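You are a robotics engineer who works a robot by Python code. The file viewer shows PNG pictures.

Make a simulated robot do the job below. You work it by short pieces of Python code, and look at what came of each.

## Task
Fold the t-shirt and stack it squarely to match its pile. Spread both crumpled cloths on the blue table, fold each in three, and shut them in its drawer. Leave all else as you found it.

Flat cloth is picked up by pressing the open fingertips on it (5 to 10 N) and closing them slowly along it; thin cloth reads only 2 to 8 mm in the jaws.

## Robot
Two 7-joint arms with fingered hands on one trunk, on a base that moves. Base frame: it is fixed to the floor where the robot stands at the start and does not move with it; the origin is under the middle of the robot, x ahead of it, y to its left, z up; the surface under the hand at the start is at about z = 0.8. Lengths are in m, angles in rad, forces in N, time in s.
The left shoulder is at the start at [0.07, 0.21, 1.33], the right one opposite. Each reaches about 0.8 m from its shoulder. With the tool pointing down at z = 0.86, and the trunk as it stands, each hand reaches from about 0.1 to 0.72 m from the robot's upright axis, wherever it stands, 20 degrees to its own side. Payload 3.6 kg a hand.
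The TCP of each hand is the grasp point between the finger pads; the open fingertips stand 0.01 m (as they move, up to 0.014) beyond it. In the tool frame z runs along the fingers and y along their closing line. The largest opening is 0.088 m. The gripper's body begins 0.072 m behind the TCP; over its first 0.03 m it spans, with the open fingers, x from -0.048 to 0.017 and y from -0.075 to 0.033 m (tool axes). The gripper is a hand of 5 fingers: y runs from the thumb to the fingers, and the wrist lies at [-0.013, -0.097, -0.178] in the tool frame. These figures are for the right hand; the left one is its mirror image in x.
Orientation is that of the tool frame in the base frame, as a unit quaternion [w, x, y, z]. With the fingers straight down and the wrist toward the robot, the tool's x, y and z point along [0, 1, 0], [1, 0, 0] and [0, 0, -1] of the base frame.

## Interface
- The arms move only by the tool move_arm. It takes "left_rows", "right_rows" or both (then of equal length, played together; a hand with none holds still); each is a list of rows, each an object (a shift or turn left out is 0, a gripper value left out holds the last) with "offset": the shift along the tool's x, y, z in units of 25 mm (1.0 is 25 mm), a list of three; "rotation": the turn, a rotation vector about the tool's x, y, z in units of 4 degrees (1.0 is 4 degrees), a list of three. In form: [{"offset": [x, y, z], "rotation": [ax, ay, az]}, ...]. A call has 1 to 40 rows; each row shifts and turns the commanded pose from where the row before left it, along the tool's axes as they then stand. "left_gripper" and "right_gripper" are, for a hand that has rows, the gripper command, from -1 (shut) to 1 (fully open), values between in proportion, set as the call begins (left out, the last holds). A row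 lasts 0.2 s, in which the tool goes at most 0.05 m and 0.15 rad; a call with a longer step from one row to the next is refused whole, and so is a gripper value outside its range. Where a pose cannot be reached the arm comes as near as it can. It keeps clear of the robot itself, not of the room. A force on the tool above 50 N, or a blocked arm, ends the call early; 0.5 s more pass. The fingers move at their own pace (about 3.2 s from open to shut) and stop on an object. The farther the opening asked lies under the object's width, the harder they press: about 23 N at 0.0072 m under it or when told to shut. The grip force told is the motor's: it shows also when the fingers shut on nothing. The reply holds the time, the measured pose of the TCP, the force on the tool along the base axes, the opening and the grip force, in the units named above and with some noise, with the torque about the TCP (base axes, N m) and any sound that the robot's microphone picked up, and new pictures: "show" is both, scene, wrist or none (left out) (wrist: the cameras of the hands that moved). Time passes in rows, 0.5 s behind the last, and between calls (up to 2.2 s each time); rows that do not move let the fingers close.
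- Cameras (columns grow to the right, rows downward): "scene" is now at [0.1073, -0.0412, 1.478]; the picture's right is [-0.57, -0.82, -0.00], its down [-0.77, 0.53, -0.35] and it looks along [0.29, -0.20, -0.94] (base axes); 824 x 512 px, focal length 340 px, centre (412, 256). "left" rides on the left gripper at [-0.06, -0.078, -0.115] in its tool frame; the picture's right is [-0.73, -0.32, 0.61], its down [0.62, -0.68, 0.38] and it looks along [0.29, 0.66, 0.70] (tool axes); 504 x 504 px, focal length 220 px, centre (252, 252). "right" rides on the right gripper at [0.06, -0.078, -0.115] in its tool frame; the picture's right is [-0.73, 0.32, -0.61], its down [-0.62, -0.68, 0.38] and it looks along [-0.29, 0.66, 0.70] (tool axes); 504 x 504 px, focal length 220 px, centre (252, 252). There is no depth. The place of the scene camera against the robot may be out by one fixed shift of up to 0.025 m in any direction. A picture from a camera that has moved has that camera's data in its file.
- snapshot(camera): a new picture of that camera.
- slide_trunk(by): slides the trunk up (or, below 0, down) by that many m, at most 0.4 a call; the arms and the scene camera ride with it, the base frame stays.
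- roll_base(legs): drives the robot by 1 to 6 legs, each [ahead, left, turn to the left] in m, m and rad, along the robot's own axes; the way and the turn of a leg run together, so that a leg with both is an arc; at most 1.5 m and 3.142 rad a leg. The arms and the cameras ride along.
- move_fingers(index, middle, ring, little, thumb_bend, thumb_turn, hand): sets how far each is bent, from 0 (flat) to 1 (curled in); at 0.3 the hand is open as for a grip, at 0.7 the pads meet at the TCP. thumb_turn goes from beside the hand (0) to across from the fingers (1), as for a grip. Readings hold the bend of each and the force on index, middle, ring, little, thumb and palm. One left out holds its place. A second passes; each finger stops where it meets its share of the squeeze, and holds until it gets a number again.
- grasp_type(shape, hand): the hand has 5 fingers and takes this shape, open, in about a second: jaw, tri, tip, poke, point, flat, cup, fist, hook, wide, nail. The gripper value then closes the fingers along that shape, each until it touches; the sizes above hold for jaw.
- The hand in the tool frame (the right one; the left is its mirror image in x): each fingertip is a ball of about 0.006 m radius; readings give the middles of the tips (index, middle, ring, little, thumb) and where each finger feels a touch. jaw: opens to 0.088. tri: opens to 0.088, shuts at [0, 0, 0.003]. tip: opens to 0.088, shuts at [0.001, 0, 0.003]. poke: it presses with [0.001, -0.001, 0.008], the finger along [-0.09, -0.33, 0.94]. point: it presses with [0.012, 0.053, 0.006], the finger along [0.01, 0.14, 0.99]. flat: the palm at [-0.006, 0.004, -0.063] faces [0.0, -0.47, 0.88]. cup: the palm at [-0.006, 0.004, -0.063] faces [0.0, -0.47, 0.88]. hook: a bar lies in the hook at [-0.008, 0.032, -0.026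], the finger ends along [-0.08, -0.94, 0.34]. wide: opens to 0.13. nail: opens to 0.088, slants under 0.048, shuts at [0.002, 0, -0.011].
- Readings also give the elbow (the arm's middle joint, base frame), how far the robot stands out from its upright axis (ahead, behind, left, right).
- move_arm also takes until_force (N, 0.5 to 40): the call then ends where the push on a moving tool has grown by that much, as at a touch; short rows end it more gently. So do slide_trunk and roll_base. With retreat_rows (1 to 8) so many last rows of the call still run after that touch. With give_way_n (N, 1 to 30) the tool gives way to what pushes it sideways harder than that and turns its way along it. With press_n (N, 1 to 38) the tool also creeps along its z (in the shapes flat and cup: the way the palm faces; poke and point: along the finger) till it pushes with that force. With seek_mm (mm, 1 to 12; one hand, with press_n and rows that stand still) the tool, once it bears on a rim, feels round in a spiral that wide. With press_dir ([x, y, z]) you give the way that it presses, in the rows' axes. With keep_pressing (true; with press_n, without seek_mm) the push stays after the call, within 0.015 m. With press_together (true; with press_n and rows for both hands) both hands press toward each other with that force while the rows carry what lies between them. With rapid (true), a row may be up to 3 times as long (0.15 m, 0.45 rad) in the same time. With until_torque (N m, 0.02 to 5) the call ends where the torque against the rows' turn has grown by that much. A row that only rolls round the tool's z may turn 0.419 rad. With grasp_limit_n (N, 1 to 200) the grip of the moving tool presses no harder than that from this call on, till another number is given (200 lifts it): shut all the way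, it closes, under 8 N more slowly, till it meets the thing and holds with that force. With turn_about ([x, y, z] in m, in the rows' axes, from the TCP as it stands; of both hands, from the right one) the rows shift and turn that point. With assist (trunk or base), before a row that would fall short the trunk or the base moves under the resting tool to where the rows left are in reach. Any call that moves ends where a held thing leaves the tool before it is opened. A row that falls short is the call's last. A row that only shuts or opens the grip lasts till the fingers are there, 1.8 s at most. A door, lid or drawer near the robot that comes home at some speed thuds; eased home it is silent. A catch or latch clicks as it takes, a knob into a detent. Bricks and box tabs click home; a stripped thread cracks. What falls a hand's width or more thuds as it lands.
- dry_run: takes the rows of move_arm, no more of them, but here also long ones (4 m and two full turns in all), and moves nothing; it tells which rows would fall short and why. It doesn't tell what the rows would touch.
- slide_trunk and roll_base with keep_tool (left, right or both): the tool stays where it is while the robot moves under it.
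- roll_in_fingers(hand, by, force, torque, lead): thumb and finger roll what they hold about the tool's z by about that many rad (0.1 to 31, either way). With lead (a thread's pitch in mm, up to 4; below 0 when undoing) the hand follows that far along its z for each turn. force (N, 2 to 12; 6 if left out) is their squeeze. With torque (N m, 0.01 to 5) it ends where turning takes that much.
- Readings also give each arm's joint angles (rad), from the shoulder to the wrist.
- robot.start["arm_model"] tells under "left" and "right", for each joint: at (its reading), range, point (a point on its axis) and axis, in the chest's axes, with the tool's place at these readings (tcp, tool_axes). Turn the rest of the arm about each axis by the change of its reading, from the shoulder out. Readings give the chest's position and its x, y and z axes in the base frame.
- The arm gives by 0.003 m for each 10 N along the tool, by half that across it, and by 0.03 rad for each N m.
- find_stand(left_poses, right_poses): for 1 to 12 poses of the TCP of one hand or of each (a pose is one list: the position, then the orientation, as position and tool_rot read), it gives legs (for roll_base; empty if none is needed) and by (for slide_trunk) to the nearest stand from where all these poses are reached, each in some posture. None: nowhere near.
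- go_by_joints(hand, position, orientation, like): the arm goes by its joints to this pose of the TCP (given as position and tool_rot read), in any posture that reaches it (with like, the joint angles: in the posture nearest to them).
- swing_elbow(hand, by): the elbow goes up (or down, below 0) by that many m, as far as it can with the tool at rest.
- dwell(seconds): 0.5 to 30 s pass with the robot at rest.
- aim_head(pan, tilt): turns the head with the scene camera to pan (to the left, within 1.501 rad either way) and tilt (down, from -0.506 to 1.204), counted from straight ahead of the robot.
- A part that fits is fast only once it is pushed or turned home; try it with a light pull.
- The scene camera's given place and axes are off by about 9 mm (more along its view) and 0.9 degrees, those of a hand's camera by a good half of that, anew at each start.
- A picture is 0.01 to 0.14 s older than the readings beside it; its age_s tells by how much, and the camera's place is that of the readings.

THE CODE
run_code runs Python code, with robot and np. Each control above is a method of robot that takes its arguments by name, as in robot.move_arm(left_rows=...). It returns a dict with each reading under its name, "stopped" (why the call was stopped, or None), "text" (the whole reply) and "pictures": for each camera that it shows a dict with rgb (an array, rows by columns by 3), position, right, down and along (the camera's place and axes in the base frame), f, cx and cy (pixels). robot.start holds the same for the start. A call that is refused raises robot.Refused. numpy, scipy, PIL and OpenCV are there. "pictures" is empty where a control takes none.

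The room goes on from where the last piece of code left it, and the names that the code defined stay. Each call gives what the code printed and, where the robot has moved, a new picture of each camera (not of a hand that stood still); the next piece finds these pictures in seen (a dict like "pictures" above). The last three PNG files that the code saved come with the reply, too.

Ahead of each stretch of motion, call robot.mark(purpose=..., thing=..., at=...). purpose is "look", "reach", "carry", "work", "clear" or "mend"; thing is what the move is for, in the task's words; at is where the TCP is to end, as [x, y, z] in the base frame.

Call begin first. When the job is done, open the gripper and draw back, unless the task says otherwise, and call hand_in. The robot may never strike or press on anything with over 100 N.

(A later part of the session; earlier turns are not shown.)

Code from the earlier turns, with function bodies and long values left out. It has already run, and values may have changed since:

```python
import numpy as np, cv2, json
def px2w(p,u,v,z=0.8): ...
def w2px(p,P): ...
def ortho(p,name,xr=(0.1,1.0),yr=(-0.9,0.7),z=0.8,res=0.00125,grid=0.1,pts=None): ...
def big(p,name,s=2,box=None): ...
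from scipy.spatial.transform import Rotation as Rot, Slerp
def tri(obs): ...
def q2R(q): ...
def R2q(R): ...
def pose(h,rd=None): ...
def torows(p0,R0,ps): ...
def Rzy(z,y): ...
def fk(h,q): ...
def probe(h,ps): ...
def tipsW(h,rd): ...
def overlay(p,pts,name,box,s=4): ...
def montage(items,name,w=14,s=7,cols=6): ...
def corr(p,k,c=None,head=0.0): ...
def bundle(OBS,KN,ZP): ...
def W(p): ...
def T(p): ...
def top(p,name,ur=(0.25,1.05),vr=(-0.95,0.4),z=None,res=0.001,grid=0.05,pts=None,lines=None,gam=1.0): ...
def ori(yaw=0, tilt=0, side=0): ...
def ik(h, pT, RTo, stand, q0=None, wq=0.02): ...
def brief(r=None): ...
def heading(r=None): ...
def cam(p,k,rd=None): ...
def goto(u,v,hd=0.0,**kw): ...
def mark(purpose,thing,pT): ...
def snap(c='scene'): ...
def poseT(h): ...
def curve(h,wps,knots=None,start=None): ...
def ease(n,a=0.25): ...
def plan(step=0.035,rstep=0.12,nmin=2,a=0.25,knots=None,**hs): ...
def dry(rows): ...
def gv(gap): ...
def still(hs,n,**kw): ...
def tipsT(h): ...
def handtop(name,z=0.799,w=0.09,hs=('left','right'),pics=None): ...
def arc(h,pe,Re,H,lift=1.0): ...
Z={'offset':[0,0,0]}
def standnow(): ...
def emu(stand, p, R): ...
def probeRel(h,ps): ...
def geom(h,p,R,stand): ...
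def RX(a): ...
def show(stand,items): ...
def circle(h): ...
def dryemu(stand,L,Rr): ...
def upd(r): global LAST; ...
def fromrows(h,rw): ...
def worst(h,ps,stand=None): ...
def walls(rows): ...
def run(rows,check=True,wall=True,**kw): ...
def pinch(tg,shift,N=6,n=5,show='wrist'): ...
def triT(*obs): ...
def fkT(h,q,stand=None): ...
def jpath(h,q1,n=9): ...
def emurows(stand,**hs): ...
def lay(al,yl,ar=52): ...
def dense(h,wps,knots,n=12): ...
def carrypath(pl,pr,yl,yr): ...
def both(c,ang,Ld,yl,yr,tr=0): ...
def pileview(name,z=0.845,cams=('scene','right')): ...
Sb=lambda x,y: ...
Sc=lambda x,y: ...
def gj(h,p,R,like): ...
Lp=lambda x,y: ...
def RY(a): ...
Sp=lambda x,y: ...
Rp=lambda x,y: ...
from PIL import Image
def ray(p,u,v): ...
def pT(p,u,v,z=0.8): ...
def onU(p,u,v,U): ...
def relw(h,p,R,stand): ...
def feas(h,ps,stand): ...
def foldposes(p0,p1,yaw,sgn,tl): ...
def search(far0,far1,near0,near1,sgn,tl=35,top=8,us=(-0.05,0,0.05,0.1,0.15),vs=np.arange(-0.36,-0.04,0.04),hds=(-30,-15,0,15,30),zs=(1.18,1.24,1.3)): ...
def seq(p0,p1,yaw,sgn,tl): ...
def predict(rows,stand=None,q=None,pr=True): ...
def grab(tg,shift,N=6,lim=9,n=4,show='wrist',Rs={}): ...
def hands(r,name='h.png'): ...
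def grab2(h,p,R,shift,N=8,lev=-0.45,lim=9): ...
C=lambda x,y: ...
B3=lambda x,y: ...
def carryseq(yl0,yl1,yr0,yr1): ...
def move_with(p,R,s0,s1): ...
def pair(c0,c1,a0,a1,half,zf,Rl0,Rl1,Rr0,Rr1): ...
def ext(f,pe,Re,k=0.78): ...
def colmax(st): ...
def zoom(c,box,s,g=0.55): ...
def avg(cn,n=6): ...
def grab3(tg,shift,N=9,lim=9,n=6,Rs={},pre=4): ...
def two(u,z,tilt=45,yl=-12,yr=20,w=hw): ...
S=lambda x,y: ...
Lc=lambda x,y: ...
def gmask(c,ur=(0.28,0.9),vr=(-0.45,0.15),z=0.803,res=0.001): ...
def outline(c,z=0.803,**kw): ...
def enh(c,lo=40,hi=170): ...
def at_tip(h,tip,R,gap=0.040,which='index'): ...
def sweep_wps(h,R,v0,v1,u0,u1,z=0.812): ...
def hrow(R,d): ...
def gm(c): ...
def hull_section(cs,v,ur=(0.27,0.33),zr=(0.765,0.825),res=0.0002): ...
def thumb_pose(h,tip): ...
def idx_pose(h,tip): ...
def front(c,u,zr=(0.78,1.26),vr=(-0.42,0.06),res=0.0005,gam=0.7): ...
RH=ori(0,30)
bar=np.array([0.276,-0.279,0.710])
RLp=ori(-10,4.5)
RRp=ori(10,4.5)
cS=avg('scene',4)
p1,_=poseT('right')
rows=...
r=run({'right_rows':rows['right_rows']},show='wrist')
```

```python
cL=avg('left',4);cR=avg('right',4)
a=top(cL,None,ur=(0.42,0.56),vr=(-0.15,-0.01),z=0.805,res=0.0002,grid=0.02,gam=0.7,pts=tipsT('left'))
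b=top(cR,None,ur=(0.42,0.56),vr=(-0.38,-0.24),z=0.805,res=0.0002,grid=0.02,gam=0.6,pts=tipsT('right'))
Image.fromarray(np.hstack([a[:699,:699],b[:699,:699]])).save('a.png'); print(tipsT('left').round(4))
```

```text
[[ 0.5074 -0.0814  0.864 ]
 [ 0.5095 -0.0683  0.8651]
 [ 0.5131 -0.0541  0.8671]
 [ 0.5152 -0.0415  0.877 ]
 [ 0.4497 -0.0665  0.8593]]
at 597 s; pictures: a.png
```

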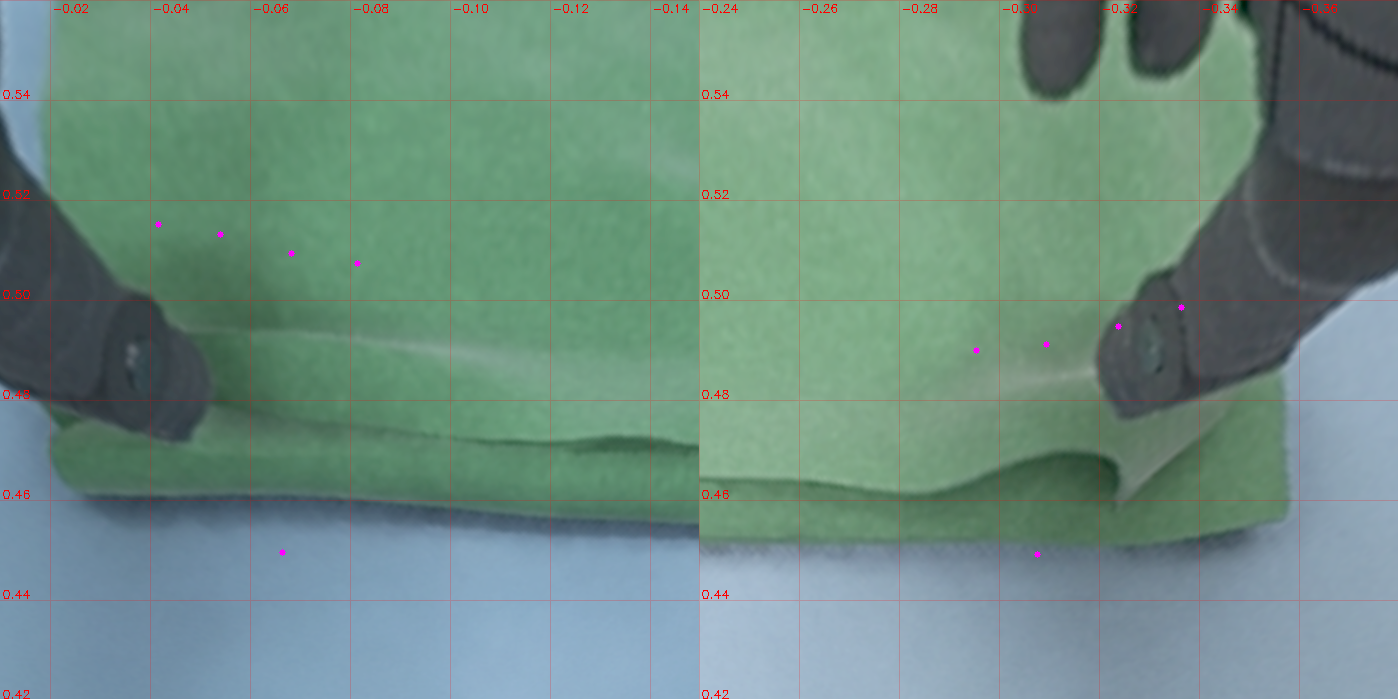

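```python
rows=plan(step=0.014,nmin=4,left=[((0.4795,-0.070,0.8155),RLp)],right=[((0.4700,-0.306,0.8155),RRp)])
run(rows,right_gripper=gv(0.047))
r=run({'left_rows':[Z]*4,'right_rows':[Z]*4},check=False,wall=False,press_n=7,show='wrist'); hands(r,'h0.png')
print(tipsT('left').round(4),tipsT('right').round(4))
n=7
r=run({h+'_rows':[{'offset':[0,0.015/n/0.025,0]}]*n+[Z]*3 for h in ('left','right')},check=False,wall=False,press_n=7,grasp_limit_n=11,left_gripper=-1,right_gripper=-1,show='wrist')
print(tipsT('left').round(4),tipsT('right').round(4)); hands(r)
```

```text
dry n=5: every row is in reach
   left {'elbow': (-0.2, 0.12), 'v': (np.float64(-0.141), np.float64(0.022)), 'umax': np.float64(0.547), 'bodyz': np.float64(0.889)}
   right {'elbow': (-0.54, -0.25), 'v': (np.float64(-0.398), np.float64(-0.236)), 'umax': np.float64(0.538), 'bodyz': np.float64(0.889)}
t=598.5 stopped=None
 left T=[ 0.4792 -0.0693  0.8153] z=[ 0.07 -0.01 -1.  ] y=[ 0.98 -0.17  0.07] F=[-0.2, 0.6, 0.0] gap=0.0461 gf=0.1 ff=[0.0, 0.1, 0.0, 0.0, 0.0, 0.1] elbowT=[0.14 0.09 1.1 ] q=[0.763, 0.525, -1.211, 1.145, 0.456, -0.606, 0.764]
 right T=[ 0.4704 -0.3063  0.8148] z=[ 0.08  0.01 -1.  ] y=[0.98 0.17 0.08] F=[1.0, 0.5, 1.9] gap=0.0470 gf=0.0 ff=[0.0, 0.0, 0.0, 0.0, 0.0, 0.0] elbowT=[ 0.11 -0.48  1.05] q=[0.543, 0.127, -0.731, 1.089, 0.079, -0.792, 0.55]
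 chestT=[-0.132 -0.246  1.298] head=-0.003 odo=[-0.1174, -0.2605, 0.078]
 EXTRA: left joints allow a turn about the tool's z of: [0.349, -1.571] | right joints allow a turn about the tool's z of: [1.047, -1.047] | stops so far: 2
   left {'elbow': (-0.17, 0.1), 'v': (np.float64(-0.139), np.float64(0.022)), 'umax': np.float64(0.546), 'bodyz': np.float64(0.889)}
   right {'elbow': (-0.52, -0.27), 'v': (np.float64(-0.397), np.float64(-0.237)), 'umax': np.float64(0.538), 'bodyz': np.float64(0.888)}
t=599.5 stopped=None
 left T=[ 0.4794 -0.0699  0.8122] z=[ 0.07 -0.01 -1.  ] y=[ 0.98 -0.17  0.07] F=[0.0, 0.2, 8.2] gap=0.0461 gf=0.0 ff=[0.0, 0.0, 0.1, 0.0, 8.3, 0.0] elbowT=[0.14 0.09 1.1 ] q=[0.766, 0.511, -1.215, 1.114, 0.468, -0.59, 0.75]
 right T=[ 0.4698 -0.3059  0.8126] z=[ 0.08  0.01 -1.  ] y=[0.98 0.17 0.08] F=[0.9, 0.4, 3.8] gap=0.0470 gf=0.1 ff=[0.0, 0.0, 0.0, 0.0, 2.7, 0.0] elbowT=[ 0.11 -0.48  1.05] q=[0.545, 0.12, -0.733, 1.068, 0.077, -0.778, 0.55]
 chestT=[-0.134 -0.247  1.298] head=-0.003 odo=[-0.1174, -0.2605, 0.078]
 EXTRA: left joints allow a turn about the tool's z of: [0.175, -1.396] | right joints allow a turn about the tool's z of: [1.047, -1.047] | stops so far: 2
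[[ 0.5076 -0.0793  0.8109]
 [ 0.5097 -0.0662  0.8121]
 [ 0.5133 -0.052   0.8142]
 [ 0.5155 -0.0396  0.8242]
 [ 0.4498 -0.0643  0.8066]] [[ 0.4964 -0.2958  0.8109]
 [ 0.4996 -0.3093  0.8128]
 [ 0.5036 -0.3236  0.815 ]
 [ 0.5069 -0.3363  0.8256]
 [ 0.4405 -0.3109  0.8067]]
   left {'elbow': (-0.17, 0.09), 'v': (np.float64(-0.142), np.float64(0.02)), 'umax': np.float64(0.561), 'bodyz': np.float64(0.887)}
   right {'elbow': (-0.52, -0.27), 'v': (np.float64(-0.397), np.float64(-0.234)), 'umax': np.float64(0.552), 'bodyz': np.float64(0.886)}
t=602.2 stopped=None
 left T=[ 0.4947 -0.0728  0.8114] z=[ 0.08 -0.01 -1.  ] y=[ 0.98 -0.17  0.08] F=[0.2, -0.4, 6.3] gap=0.0022 gf=11.1 ff=[0.0, 0.1, 0.0, 0.0, 0.0, 0.0] elbowT=[0.15 0.07 1.1 ] q=[0.798, 0.461, -1.223, 1.014, 0.513, -0.555, 0.702]
 right T=[ 0.4852 -0.3028  0.8129] z=[ 0.08  0.01 -1.  ] y=[0.98 0.17 0.08] F=[0.6, 1.2, 6.7] gap=0.0000 gf=11.5 ff=[0.0, 0.0, 0.1, 0.0, 0.0, 0.0] elbowT=[ 0.12 -0.46  1.06] q=[0.599, 0.086, -0.73, 0.963, 0.094, -0.737, 0.529]
 chestT=[-0.134 -0.247  1.298] head=-0.003 odo=[-0.1174, -0.2605, 0.078]
 EXTRA: left joints allow a turn about the tool's z of: [0.175, -1.222] | right joints allow a turn about the tool's z of: [1.047, -0.873] | stops so far: 2
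[[ 0.4908 -0.0756  0.8109]
 [ 0.4935 -0.0623  0.8082]
 [ 0.4976 -0.0502  0.8112]
 [ 0.4997 -0.0377  0.8215]
 [ 0.4777 -0.0688  0.8084]] [[ 0.4827 -0.296   0.8102]
 [ 0.4877 -0.3111  0.8099]
 [ 0.4884 -0.3253  0.812 ]
 [ 0.4913 -0.3372  0.8233]
 [ 0.4699 -0.3056  0.8083]]
at 603 s; pictures: scene, right, left, h0.png, h.png
```

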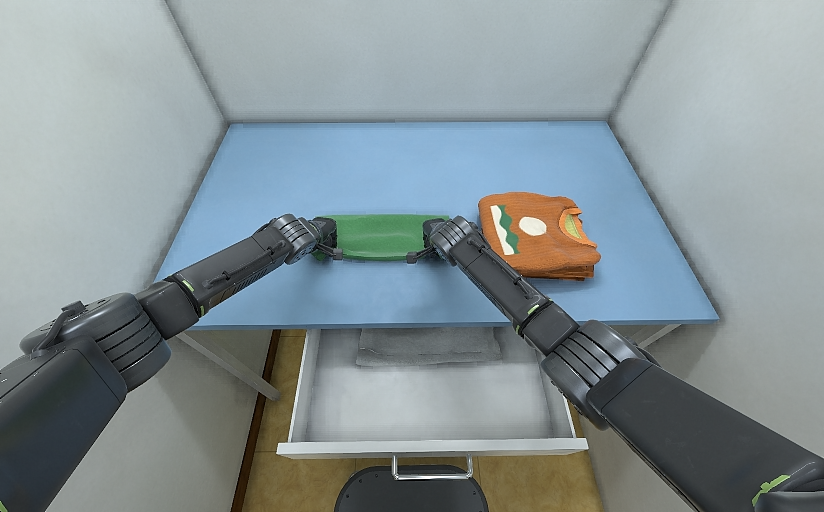

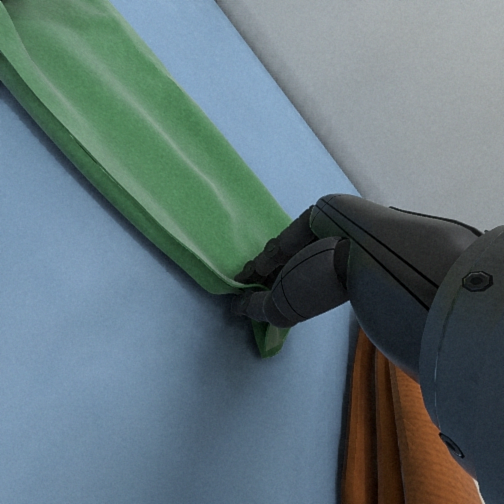

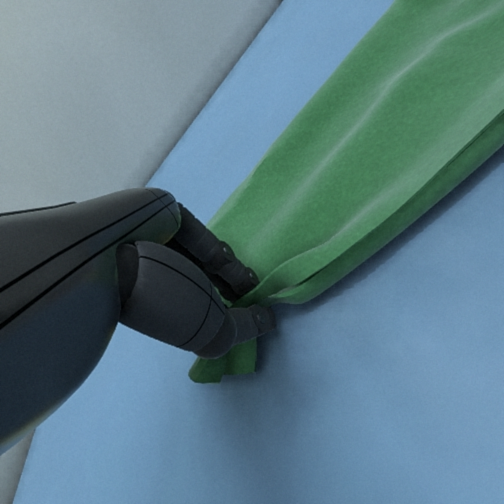

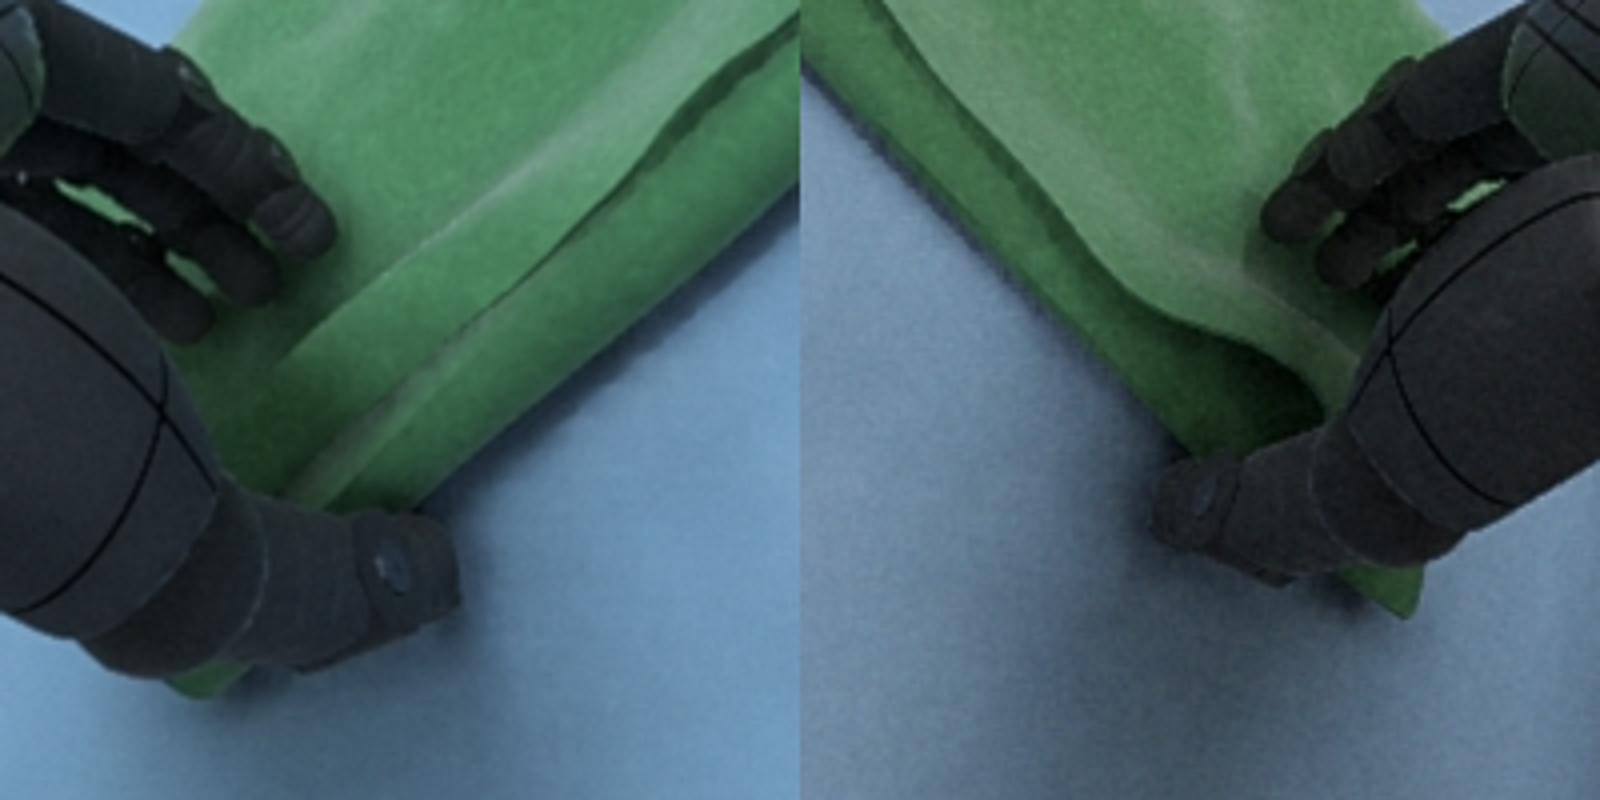

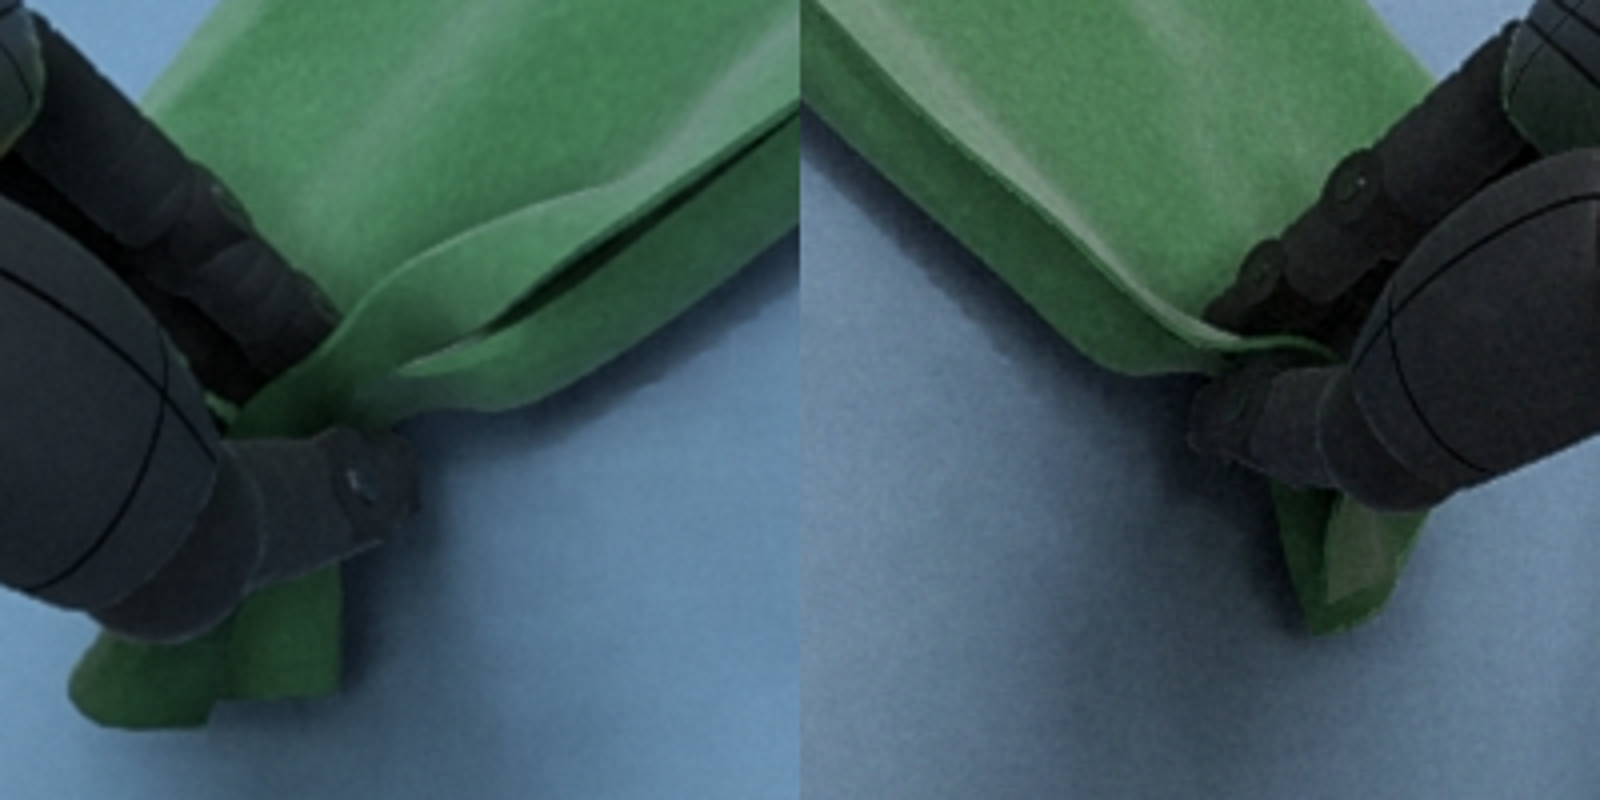

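```python
mark('carry','green cloth',(0.142,-0.172,0.697))
pl,_=poseT('left');pr,_=poseT('right')
rows=plan(step=0.014,nmin=4,left=[(pl+[0.008,-0.001,0.055],RY(6)*RLp)],right=[(pr+[0.008,-0.002,0.055],RY(6)*RRp)])
r=run(rows,show='wrist'); hands(r)
Image.fromarray(np.hstack([zoom(r['pictures']['left'],(150,100,504,450),2,0.6),zoom(r['pictures']['right'],(0,100,354,450),2,0.6)])).save('a.png')
```

```text
dry n=5: every row is in reach
   left {'elbow': (-0.19, 0.11), 'v': (np.float64(-0.143), np.float64(0.018)), 'umax': np.float64(0.569), 'bodyz': np.float64(0.891)}
   right {'elbow': (-0.54, -0.25), 'v': (np.float64(-0.397), np.float64(-0.234)), 'umax': np.float64(0.56), 'bodyz': np.float64(0.892)}
t=604.2 stopped=None
 left T=[ 0.5024 -0.0733  0.8637] z=[ 0.18 -0.01 -0.98] y=[ 0.97 -0.17  0.18] F=[0.3, -0.3, -1.1] gap=0.0000 gf=10.8 ff=[0.0, 0.0, 0.0, 0.0, 0.1, 0.0] elbowT=[0.14 0.1  1.11] q=[0.775, 0.557, -1.145, 1.251, 0.36, -0.644, 0.805]
 right T=[ 0.4934 -0.3053  0.865 ] z=[ 0.17  0.01 -0.98] y=[0.97 0.17 0.17] F=[1.3, 0.9, 0.7] gap=0.0000 gf=10.6 ff=[0.1, 0.0, 0.0, 0.0, 0.0, 0.1] elbowT=[ 0.12 -0.48  1.05] q=[0.564, 0.147, -0.705, 1.201, 0.044, -0.838, 0.553]
 chestT=[-0.132 -0.246  1.298] head=-0.003 odo=[-0.1174, -0.2605, 0.078]
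 EXTRA: left joints allow a turn about the tool's z of: [0.349, -1.745] | right joints allow a turn about the tool's z of: [1.047, -1.396] | stops so far: 2
at 604 s; pictures: scene, right, left, h.png, a.png
```

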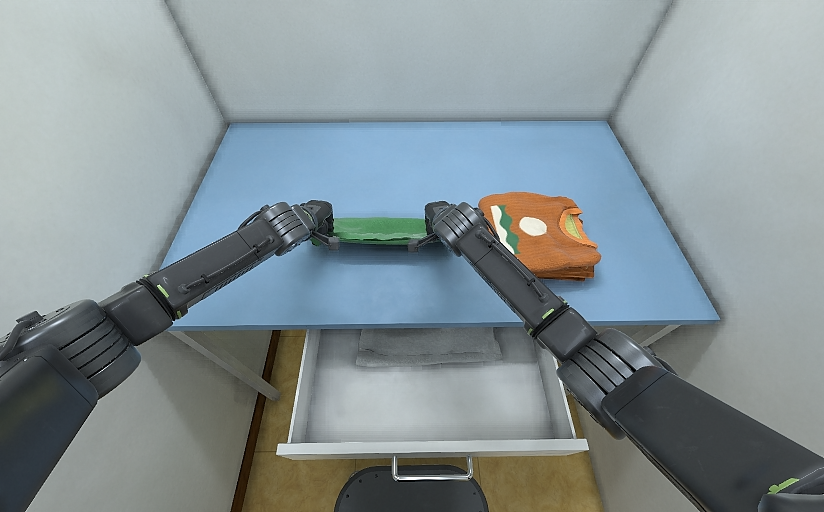

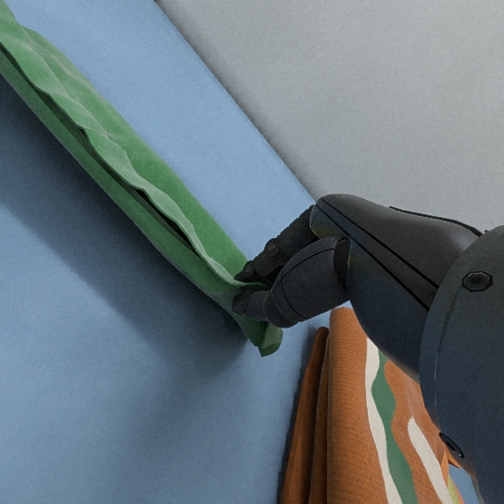

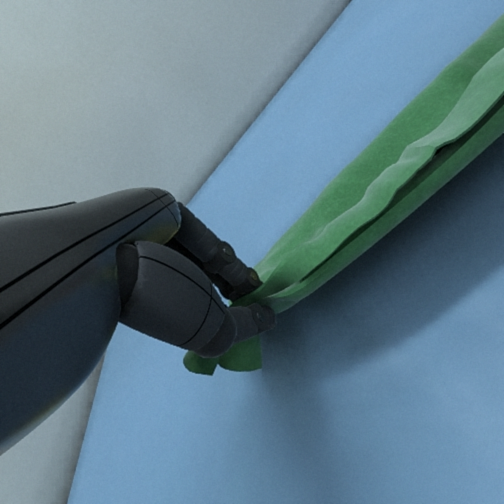

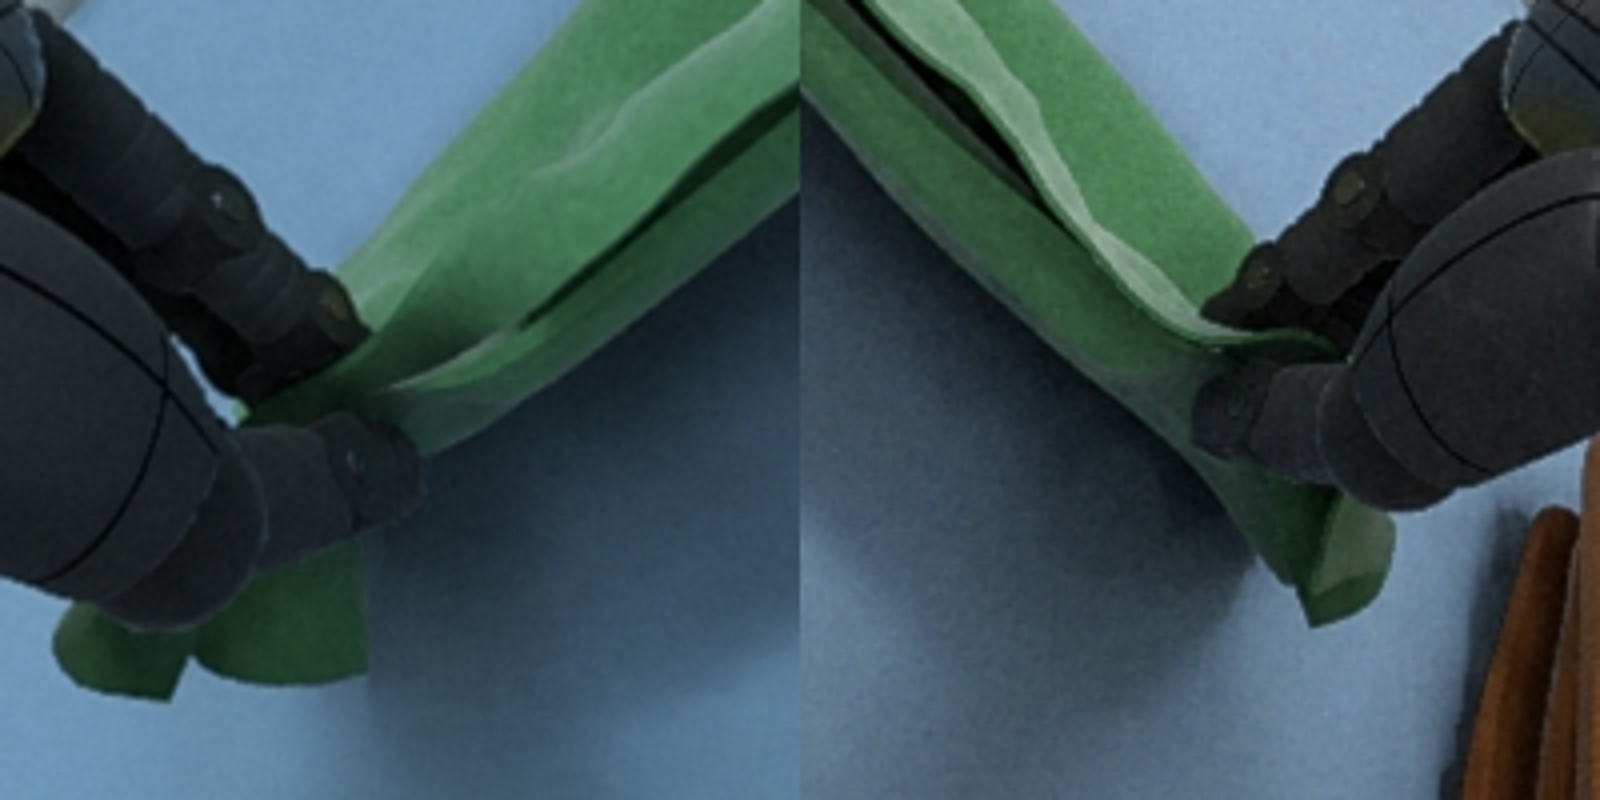

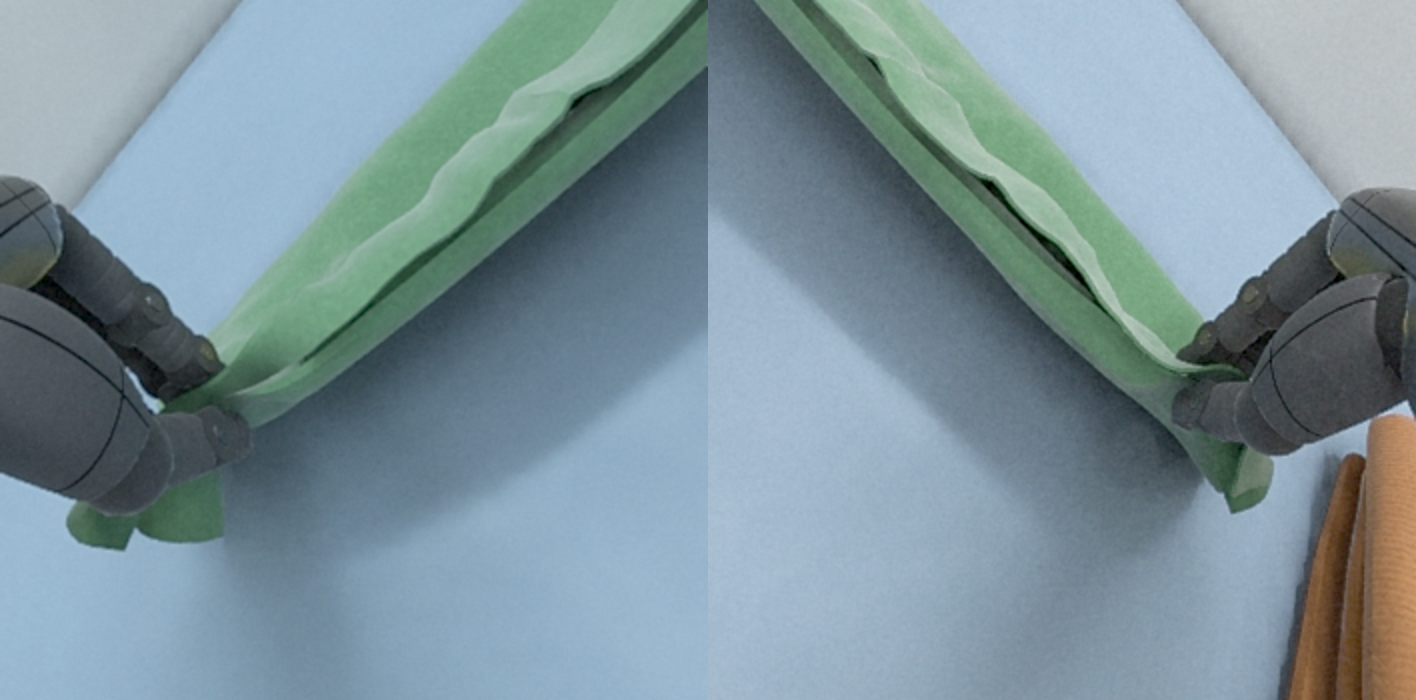

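```python
pl,_=poseT('left');pr,_=poseT('right'); half=np.linalg.norm((pl-pr)[:2])/2; print(half)
Rl1=Rot.from_euler('z',2.2,degrees=True)*RLp; Rr1=Rot.from_euler('z',2.2,degrees=True)*RRp
def both(u,vc,z,t,sk=0.0): return ((u+sk,vc+half,z),RY(t)*Rl1),((u-sk,vc-half,z),RY(t)*Rr1)
w=[both(0.475,-0.190,0.928,10,0.004),both(0.37,-0.212,0.948,12,0.002),both(0.275,-0.272,0.925,10),both(0.258,-0.287,0.845,6)]
rows=plan(step=0.024,a=0.22,left=[x[0] for x in w],right=[x[1] for x in w]); predict(rows)
r=run(rows,show='both')
cS=avg('scene',3); big(cS,'a.png',4,(270,230,600,480))
```

```text
0.11605991986900557
left elbow v 0.11 0.17 z 1.05 1.12 end [0.03 0.13 1.05] [ 0.3   0.64 -1.25  2.01 -0.31 -1.19  1.29]
right elbow v -0.64 -0.48 z 1.03 1.05 end [-0.08 -0.63  1.05] [-0.15  0.68 -0.63  2.07 -0.15 -0.86  0.79]
dry n=23: every row is in reach
   left {'elbow': (-0.33, 0.19), 'v': (np.float64(-0.244), np.float64(0.018)), 'umax': np.float64(0.568), 'bodyz': np.float64(0.91)}
   right {'elbow': (-0.7, -0.17), 'v': (np.float64(-0.499), np.float64(-0.236)), 'umax': np.float64(0.559), 'bodyz': np.float64(0.91)}
t=609.8 stopped=None
 left T=[ 0.2574 -0.1712  0.8453] z=[ 0.18 -0.02 -0.98] y=[ 0.97 -0.14  0.18] F=[0.5, -0.5, -0.3] gap=0.0000 gf=10.3 ff=[0.1, 0.1, 0.1, 0.0, 0.0, 0.1] elbowT=[0.02 0.13 1.05] q=[0.311, 0.648, -1.248, 2.011, -0.305, -1.176, 1.297]
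 right T=[ 0.2576 -0.4039  0.8437] z=[ 0.18  0.02 -0.98] y=[0.96 0.21 0.19] F=[0.9, 1.2, 1.2] gap=0.0000 gf=10.9 ff=[0.1, 0.0, 0.0, 0.0, 0.0, 0.0] elbowT=[-0.08 -0.63  1.04] q=[-0.164, 0.653, -0.614, 2.059, -0.152, -0.848, 0.768]
 chestT=[-0.134 -0.247  1.298] head=-0.003 odo=[-0.1174, -0.2605, 0.078]
 EXTRA: left joints allow a turn about the tool's z of: [1.571, -0.873] | right joints allow a turn about the tool's z of: [1.222, -4.887] | stops so far: 2
at 610 s; pictures: scene, right, left, a.png
```

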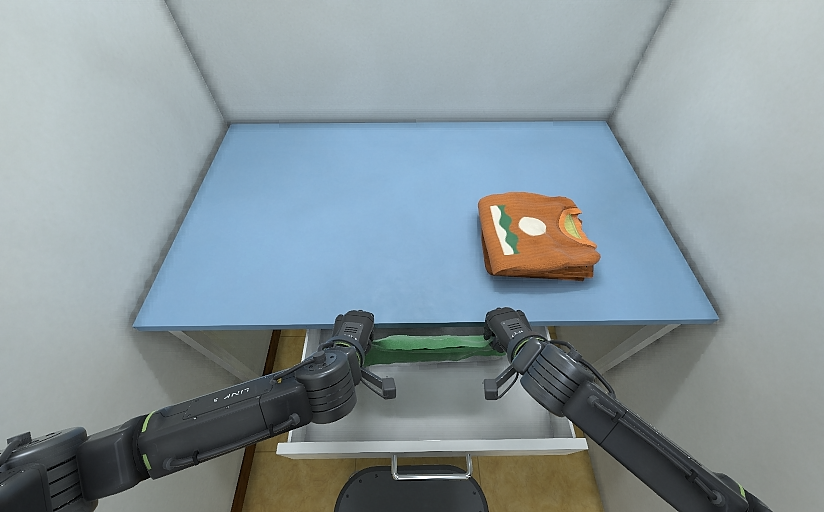

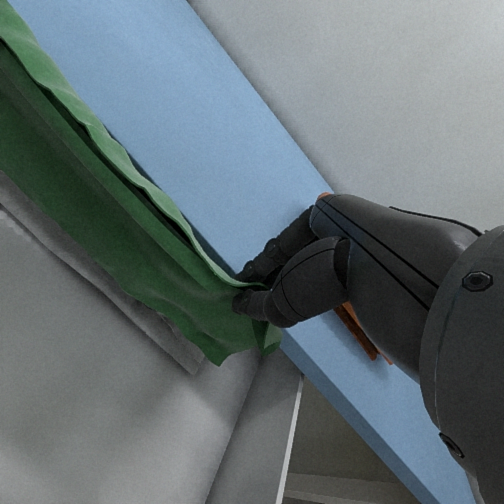

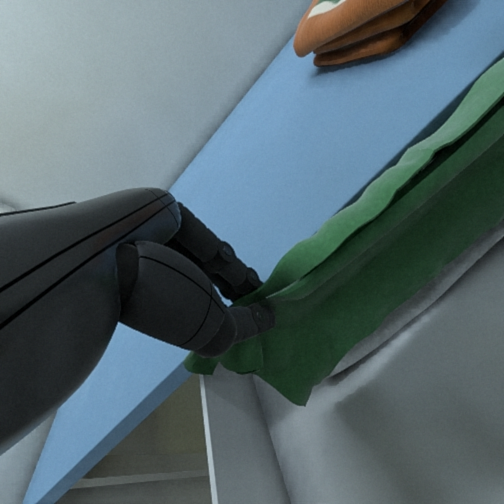

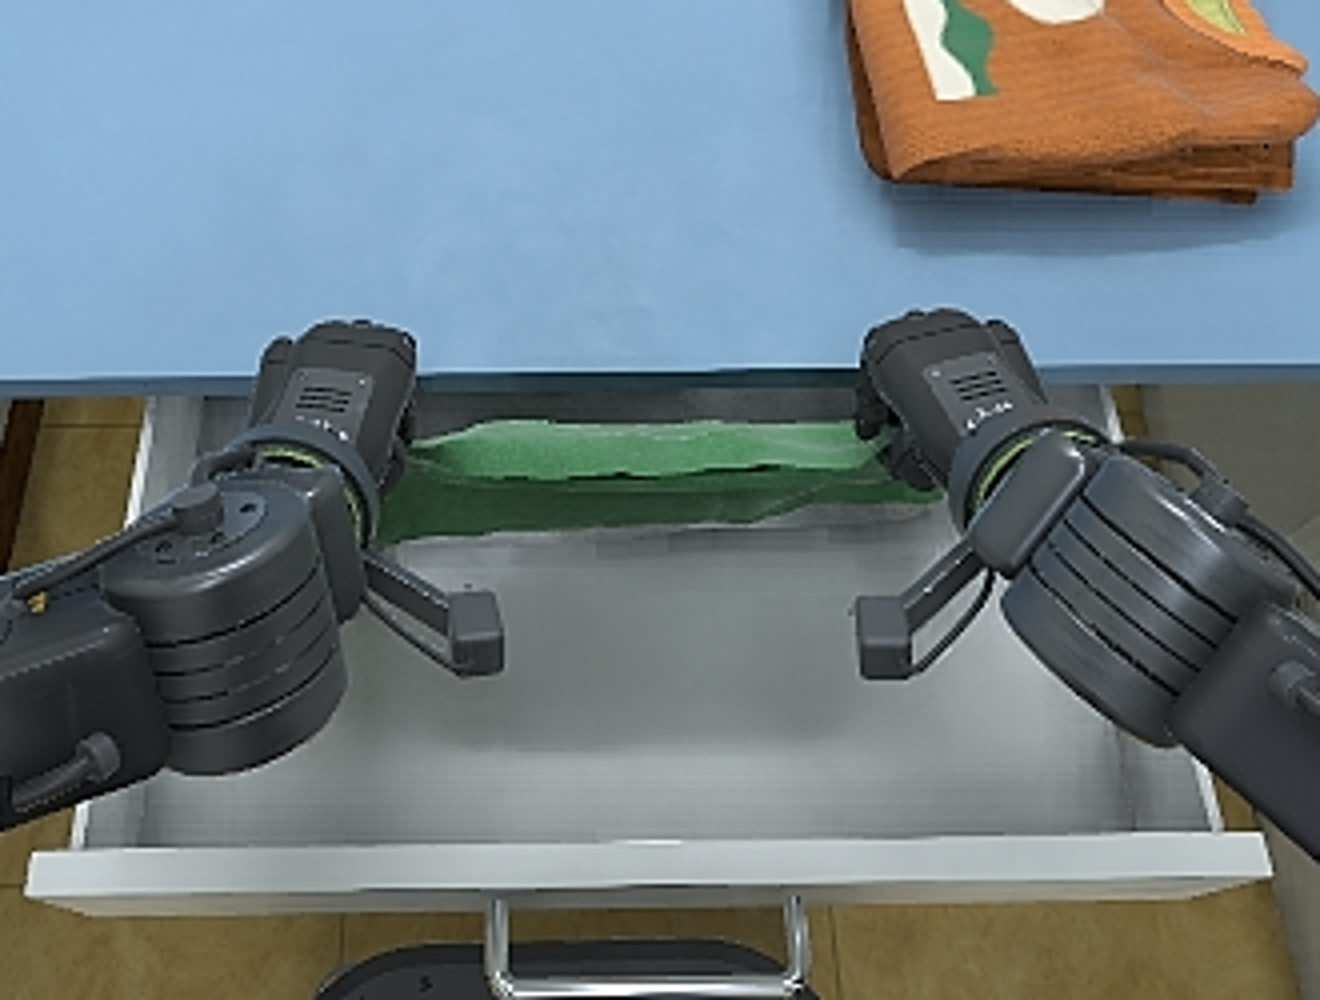

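```python
cL=avg('left',3);cR=avg('right',3)
for c,px in ((cL,(305,405)),(cR,(220,365)),(cL,(400,322)),(cR,(130,295))):
    o=T(c['position']); d=T(px2w(c,*px,0.7))-o
    print([ (o+d*(u-o[0])/d[0]).round(3) for u in (0.245,0.255,0.265)])
im,m,zs,vs=front(cS,0.255,zr=(0.66,0.88),vr=(-0.5,-0.08),res=0.0005)
a=front(cL,0.255,zr=(0.66,0.88),vr=(-0.5,-0.08),res=0.0005)[0]; b=front(cR,0.255,zr=(0.66,0.88),vr=(-0.5,-0.08),res=0.0005)[0]
Image.fromarray(np.vstack([im,a,b])).save('a.png')
```

```text
[array([ 0.245, -0.108,  0.711]), array([ 0.255, -0.095,  0.683]), array([ 0.265, -0.081,  0.655])]
[array([ 0.245, -0.445,  0.773]), array([ 0.255, -0.452,  0.756]), array([ 0.265, -0.46 ,  0.739])]
[array([ 0.245, -0.223,  0.725]), array([ 0.255, -0.224,  0.698]), array([ 0.265, -0.225,  0.671])]
[array([ 0.245, -0.351,  0.751]), array([ 0.255, -0.35 ,  0.731]), array([ 0.265, -0.348,  0.712])]
at 610 s; pictures: a.png
```

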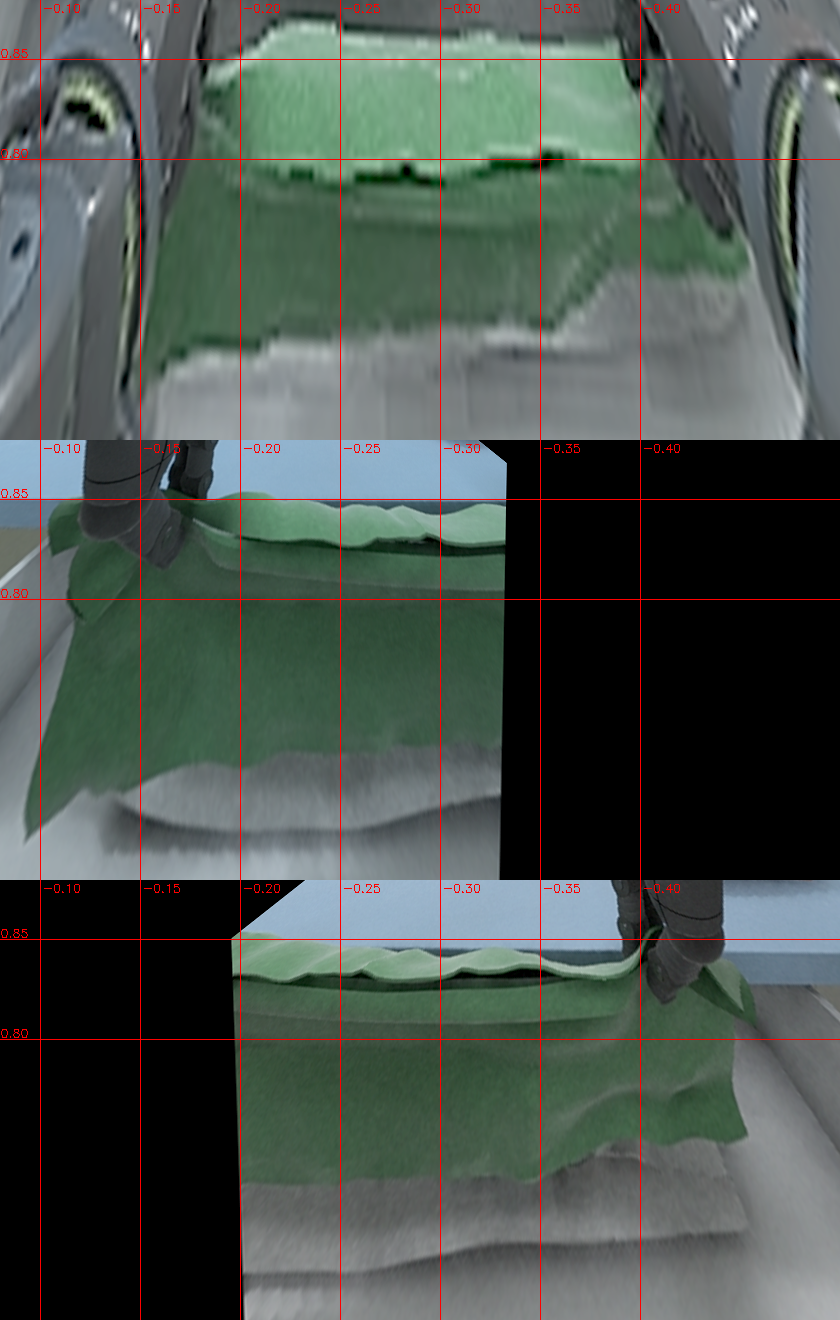

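```python
w=[both(0.270,-0.288,0.812,6),both(0.236,-0.289,0.792,3),both(0.195,-0.289,0.765,-4),both(0.160,-0.289,0.730,-11),both(0.146,-0.289,0.708,-15),both(0.147,-0.289,0.697,-16)]
rows=plan(step=0.012,a=0.2,left=[x[0] for x in w],right=[x[1] for x in w]); predict(rows)
r=run(rows,show='both'); hands(r)
cS=avg('scene',5); top(cS,'a.png',ur=(0.05,0.36),vr=(-0.56,-0.02),z=0.683,res=0.0005,grid=0.05,gam=0.7)
```

```text
left elbow v 0.1 0.12 z 1.03 1.05 end [-0.    0.1   1.03] [ 0.2   0.54 -1.35  1.64 -0.13 -0.99  1.34]
right elbow v -0.63 -0.61 z 1.04 1.04 end [-0.09 -0.61  1.04] [-0.18  0.6  -0.77  1.7   0.02 -0.75  0.76]
dry n=26: every row is in reach
   left {'elbow': (-0.32, 0.13), 'v': (np.float64(-0.246), np.float64(-0.082)), 'umax': np.float64(0.335), 'bodyz': np.float64(0.777)}
   right {'elbow': (-0.69, -0.21), 'v': (np.float64(-0.501), np.float64(-0.339)), 'umax': np.float64(0.337), 'bodyz': np.float64(0.776)}
t=616.3 stopped=None
 left T=[ 0.147  -0.1713  0.6976] z=[-0.2  -0.01 -0.98] y=[ 0.97 -0.13 -0.2 ] F=[-0.8, -0.6, 0.3] gap=0.0000 gf=10.7 ff=[0.0, 0.0, 0.1, 0.0, 0.0, 0.0] elbowT=[-0.01  0.1   1.03] q=[0.188, 0.541, -1.335, 1.649, -0.134, -0.991, 1.333]
 right T=[ 0.1472 -0.4044  0.6964] z=[-0.2   0.02 -0.98] y=[ 0.96  0.21 -0.19] F=[0.6, 1.5, 1.8] gap=0.0000 gf=11.3 ff=[0.0, 0.0, 0.0, 0.1, 0.0, 0.0] elbowT=[-0.1  -0.61  1.03] q=[-0.195, 0.586, -0.754, 1.696, 0.014, -0.754, 0.738]
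 chestT=[-0.134 -0.247  1.298] head=-0.003 odo=[-0.1174, -0.2605, 0.078]
 EXTRA: left joints allow a turn about the tool's z of: [1.396, -1.047] | right joints allow a turn about the tool's z of: [1.396, -0.698] | stops so far: 2
at 616 s; pictures: scene, right, left, h.png, a.png
```

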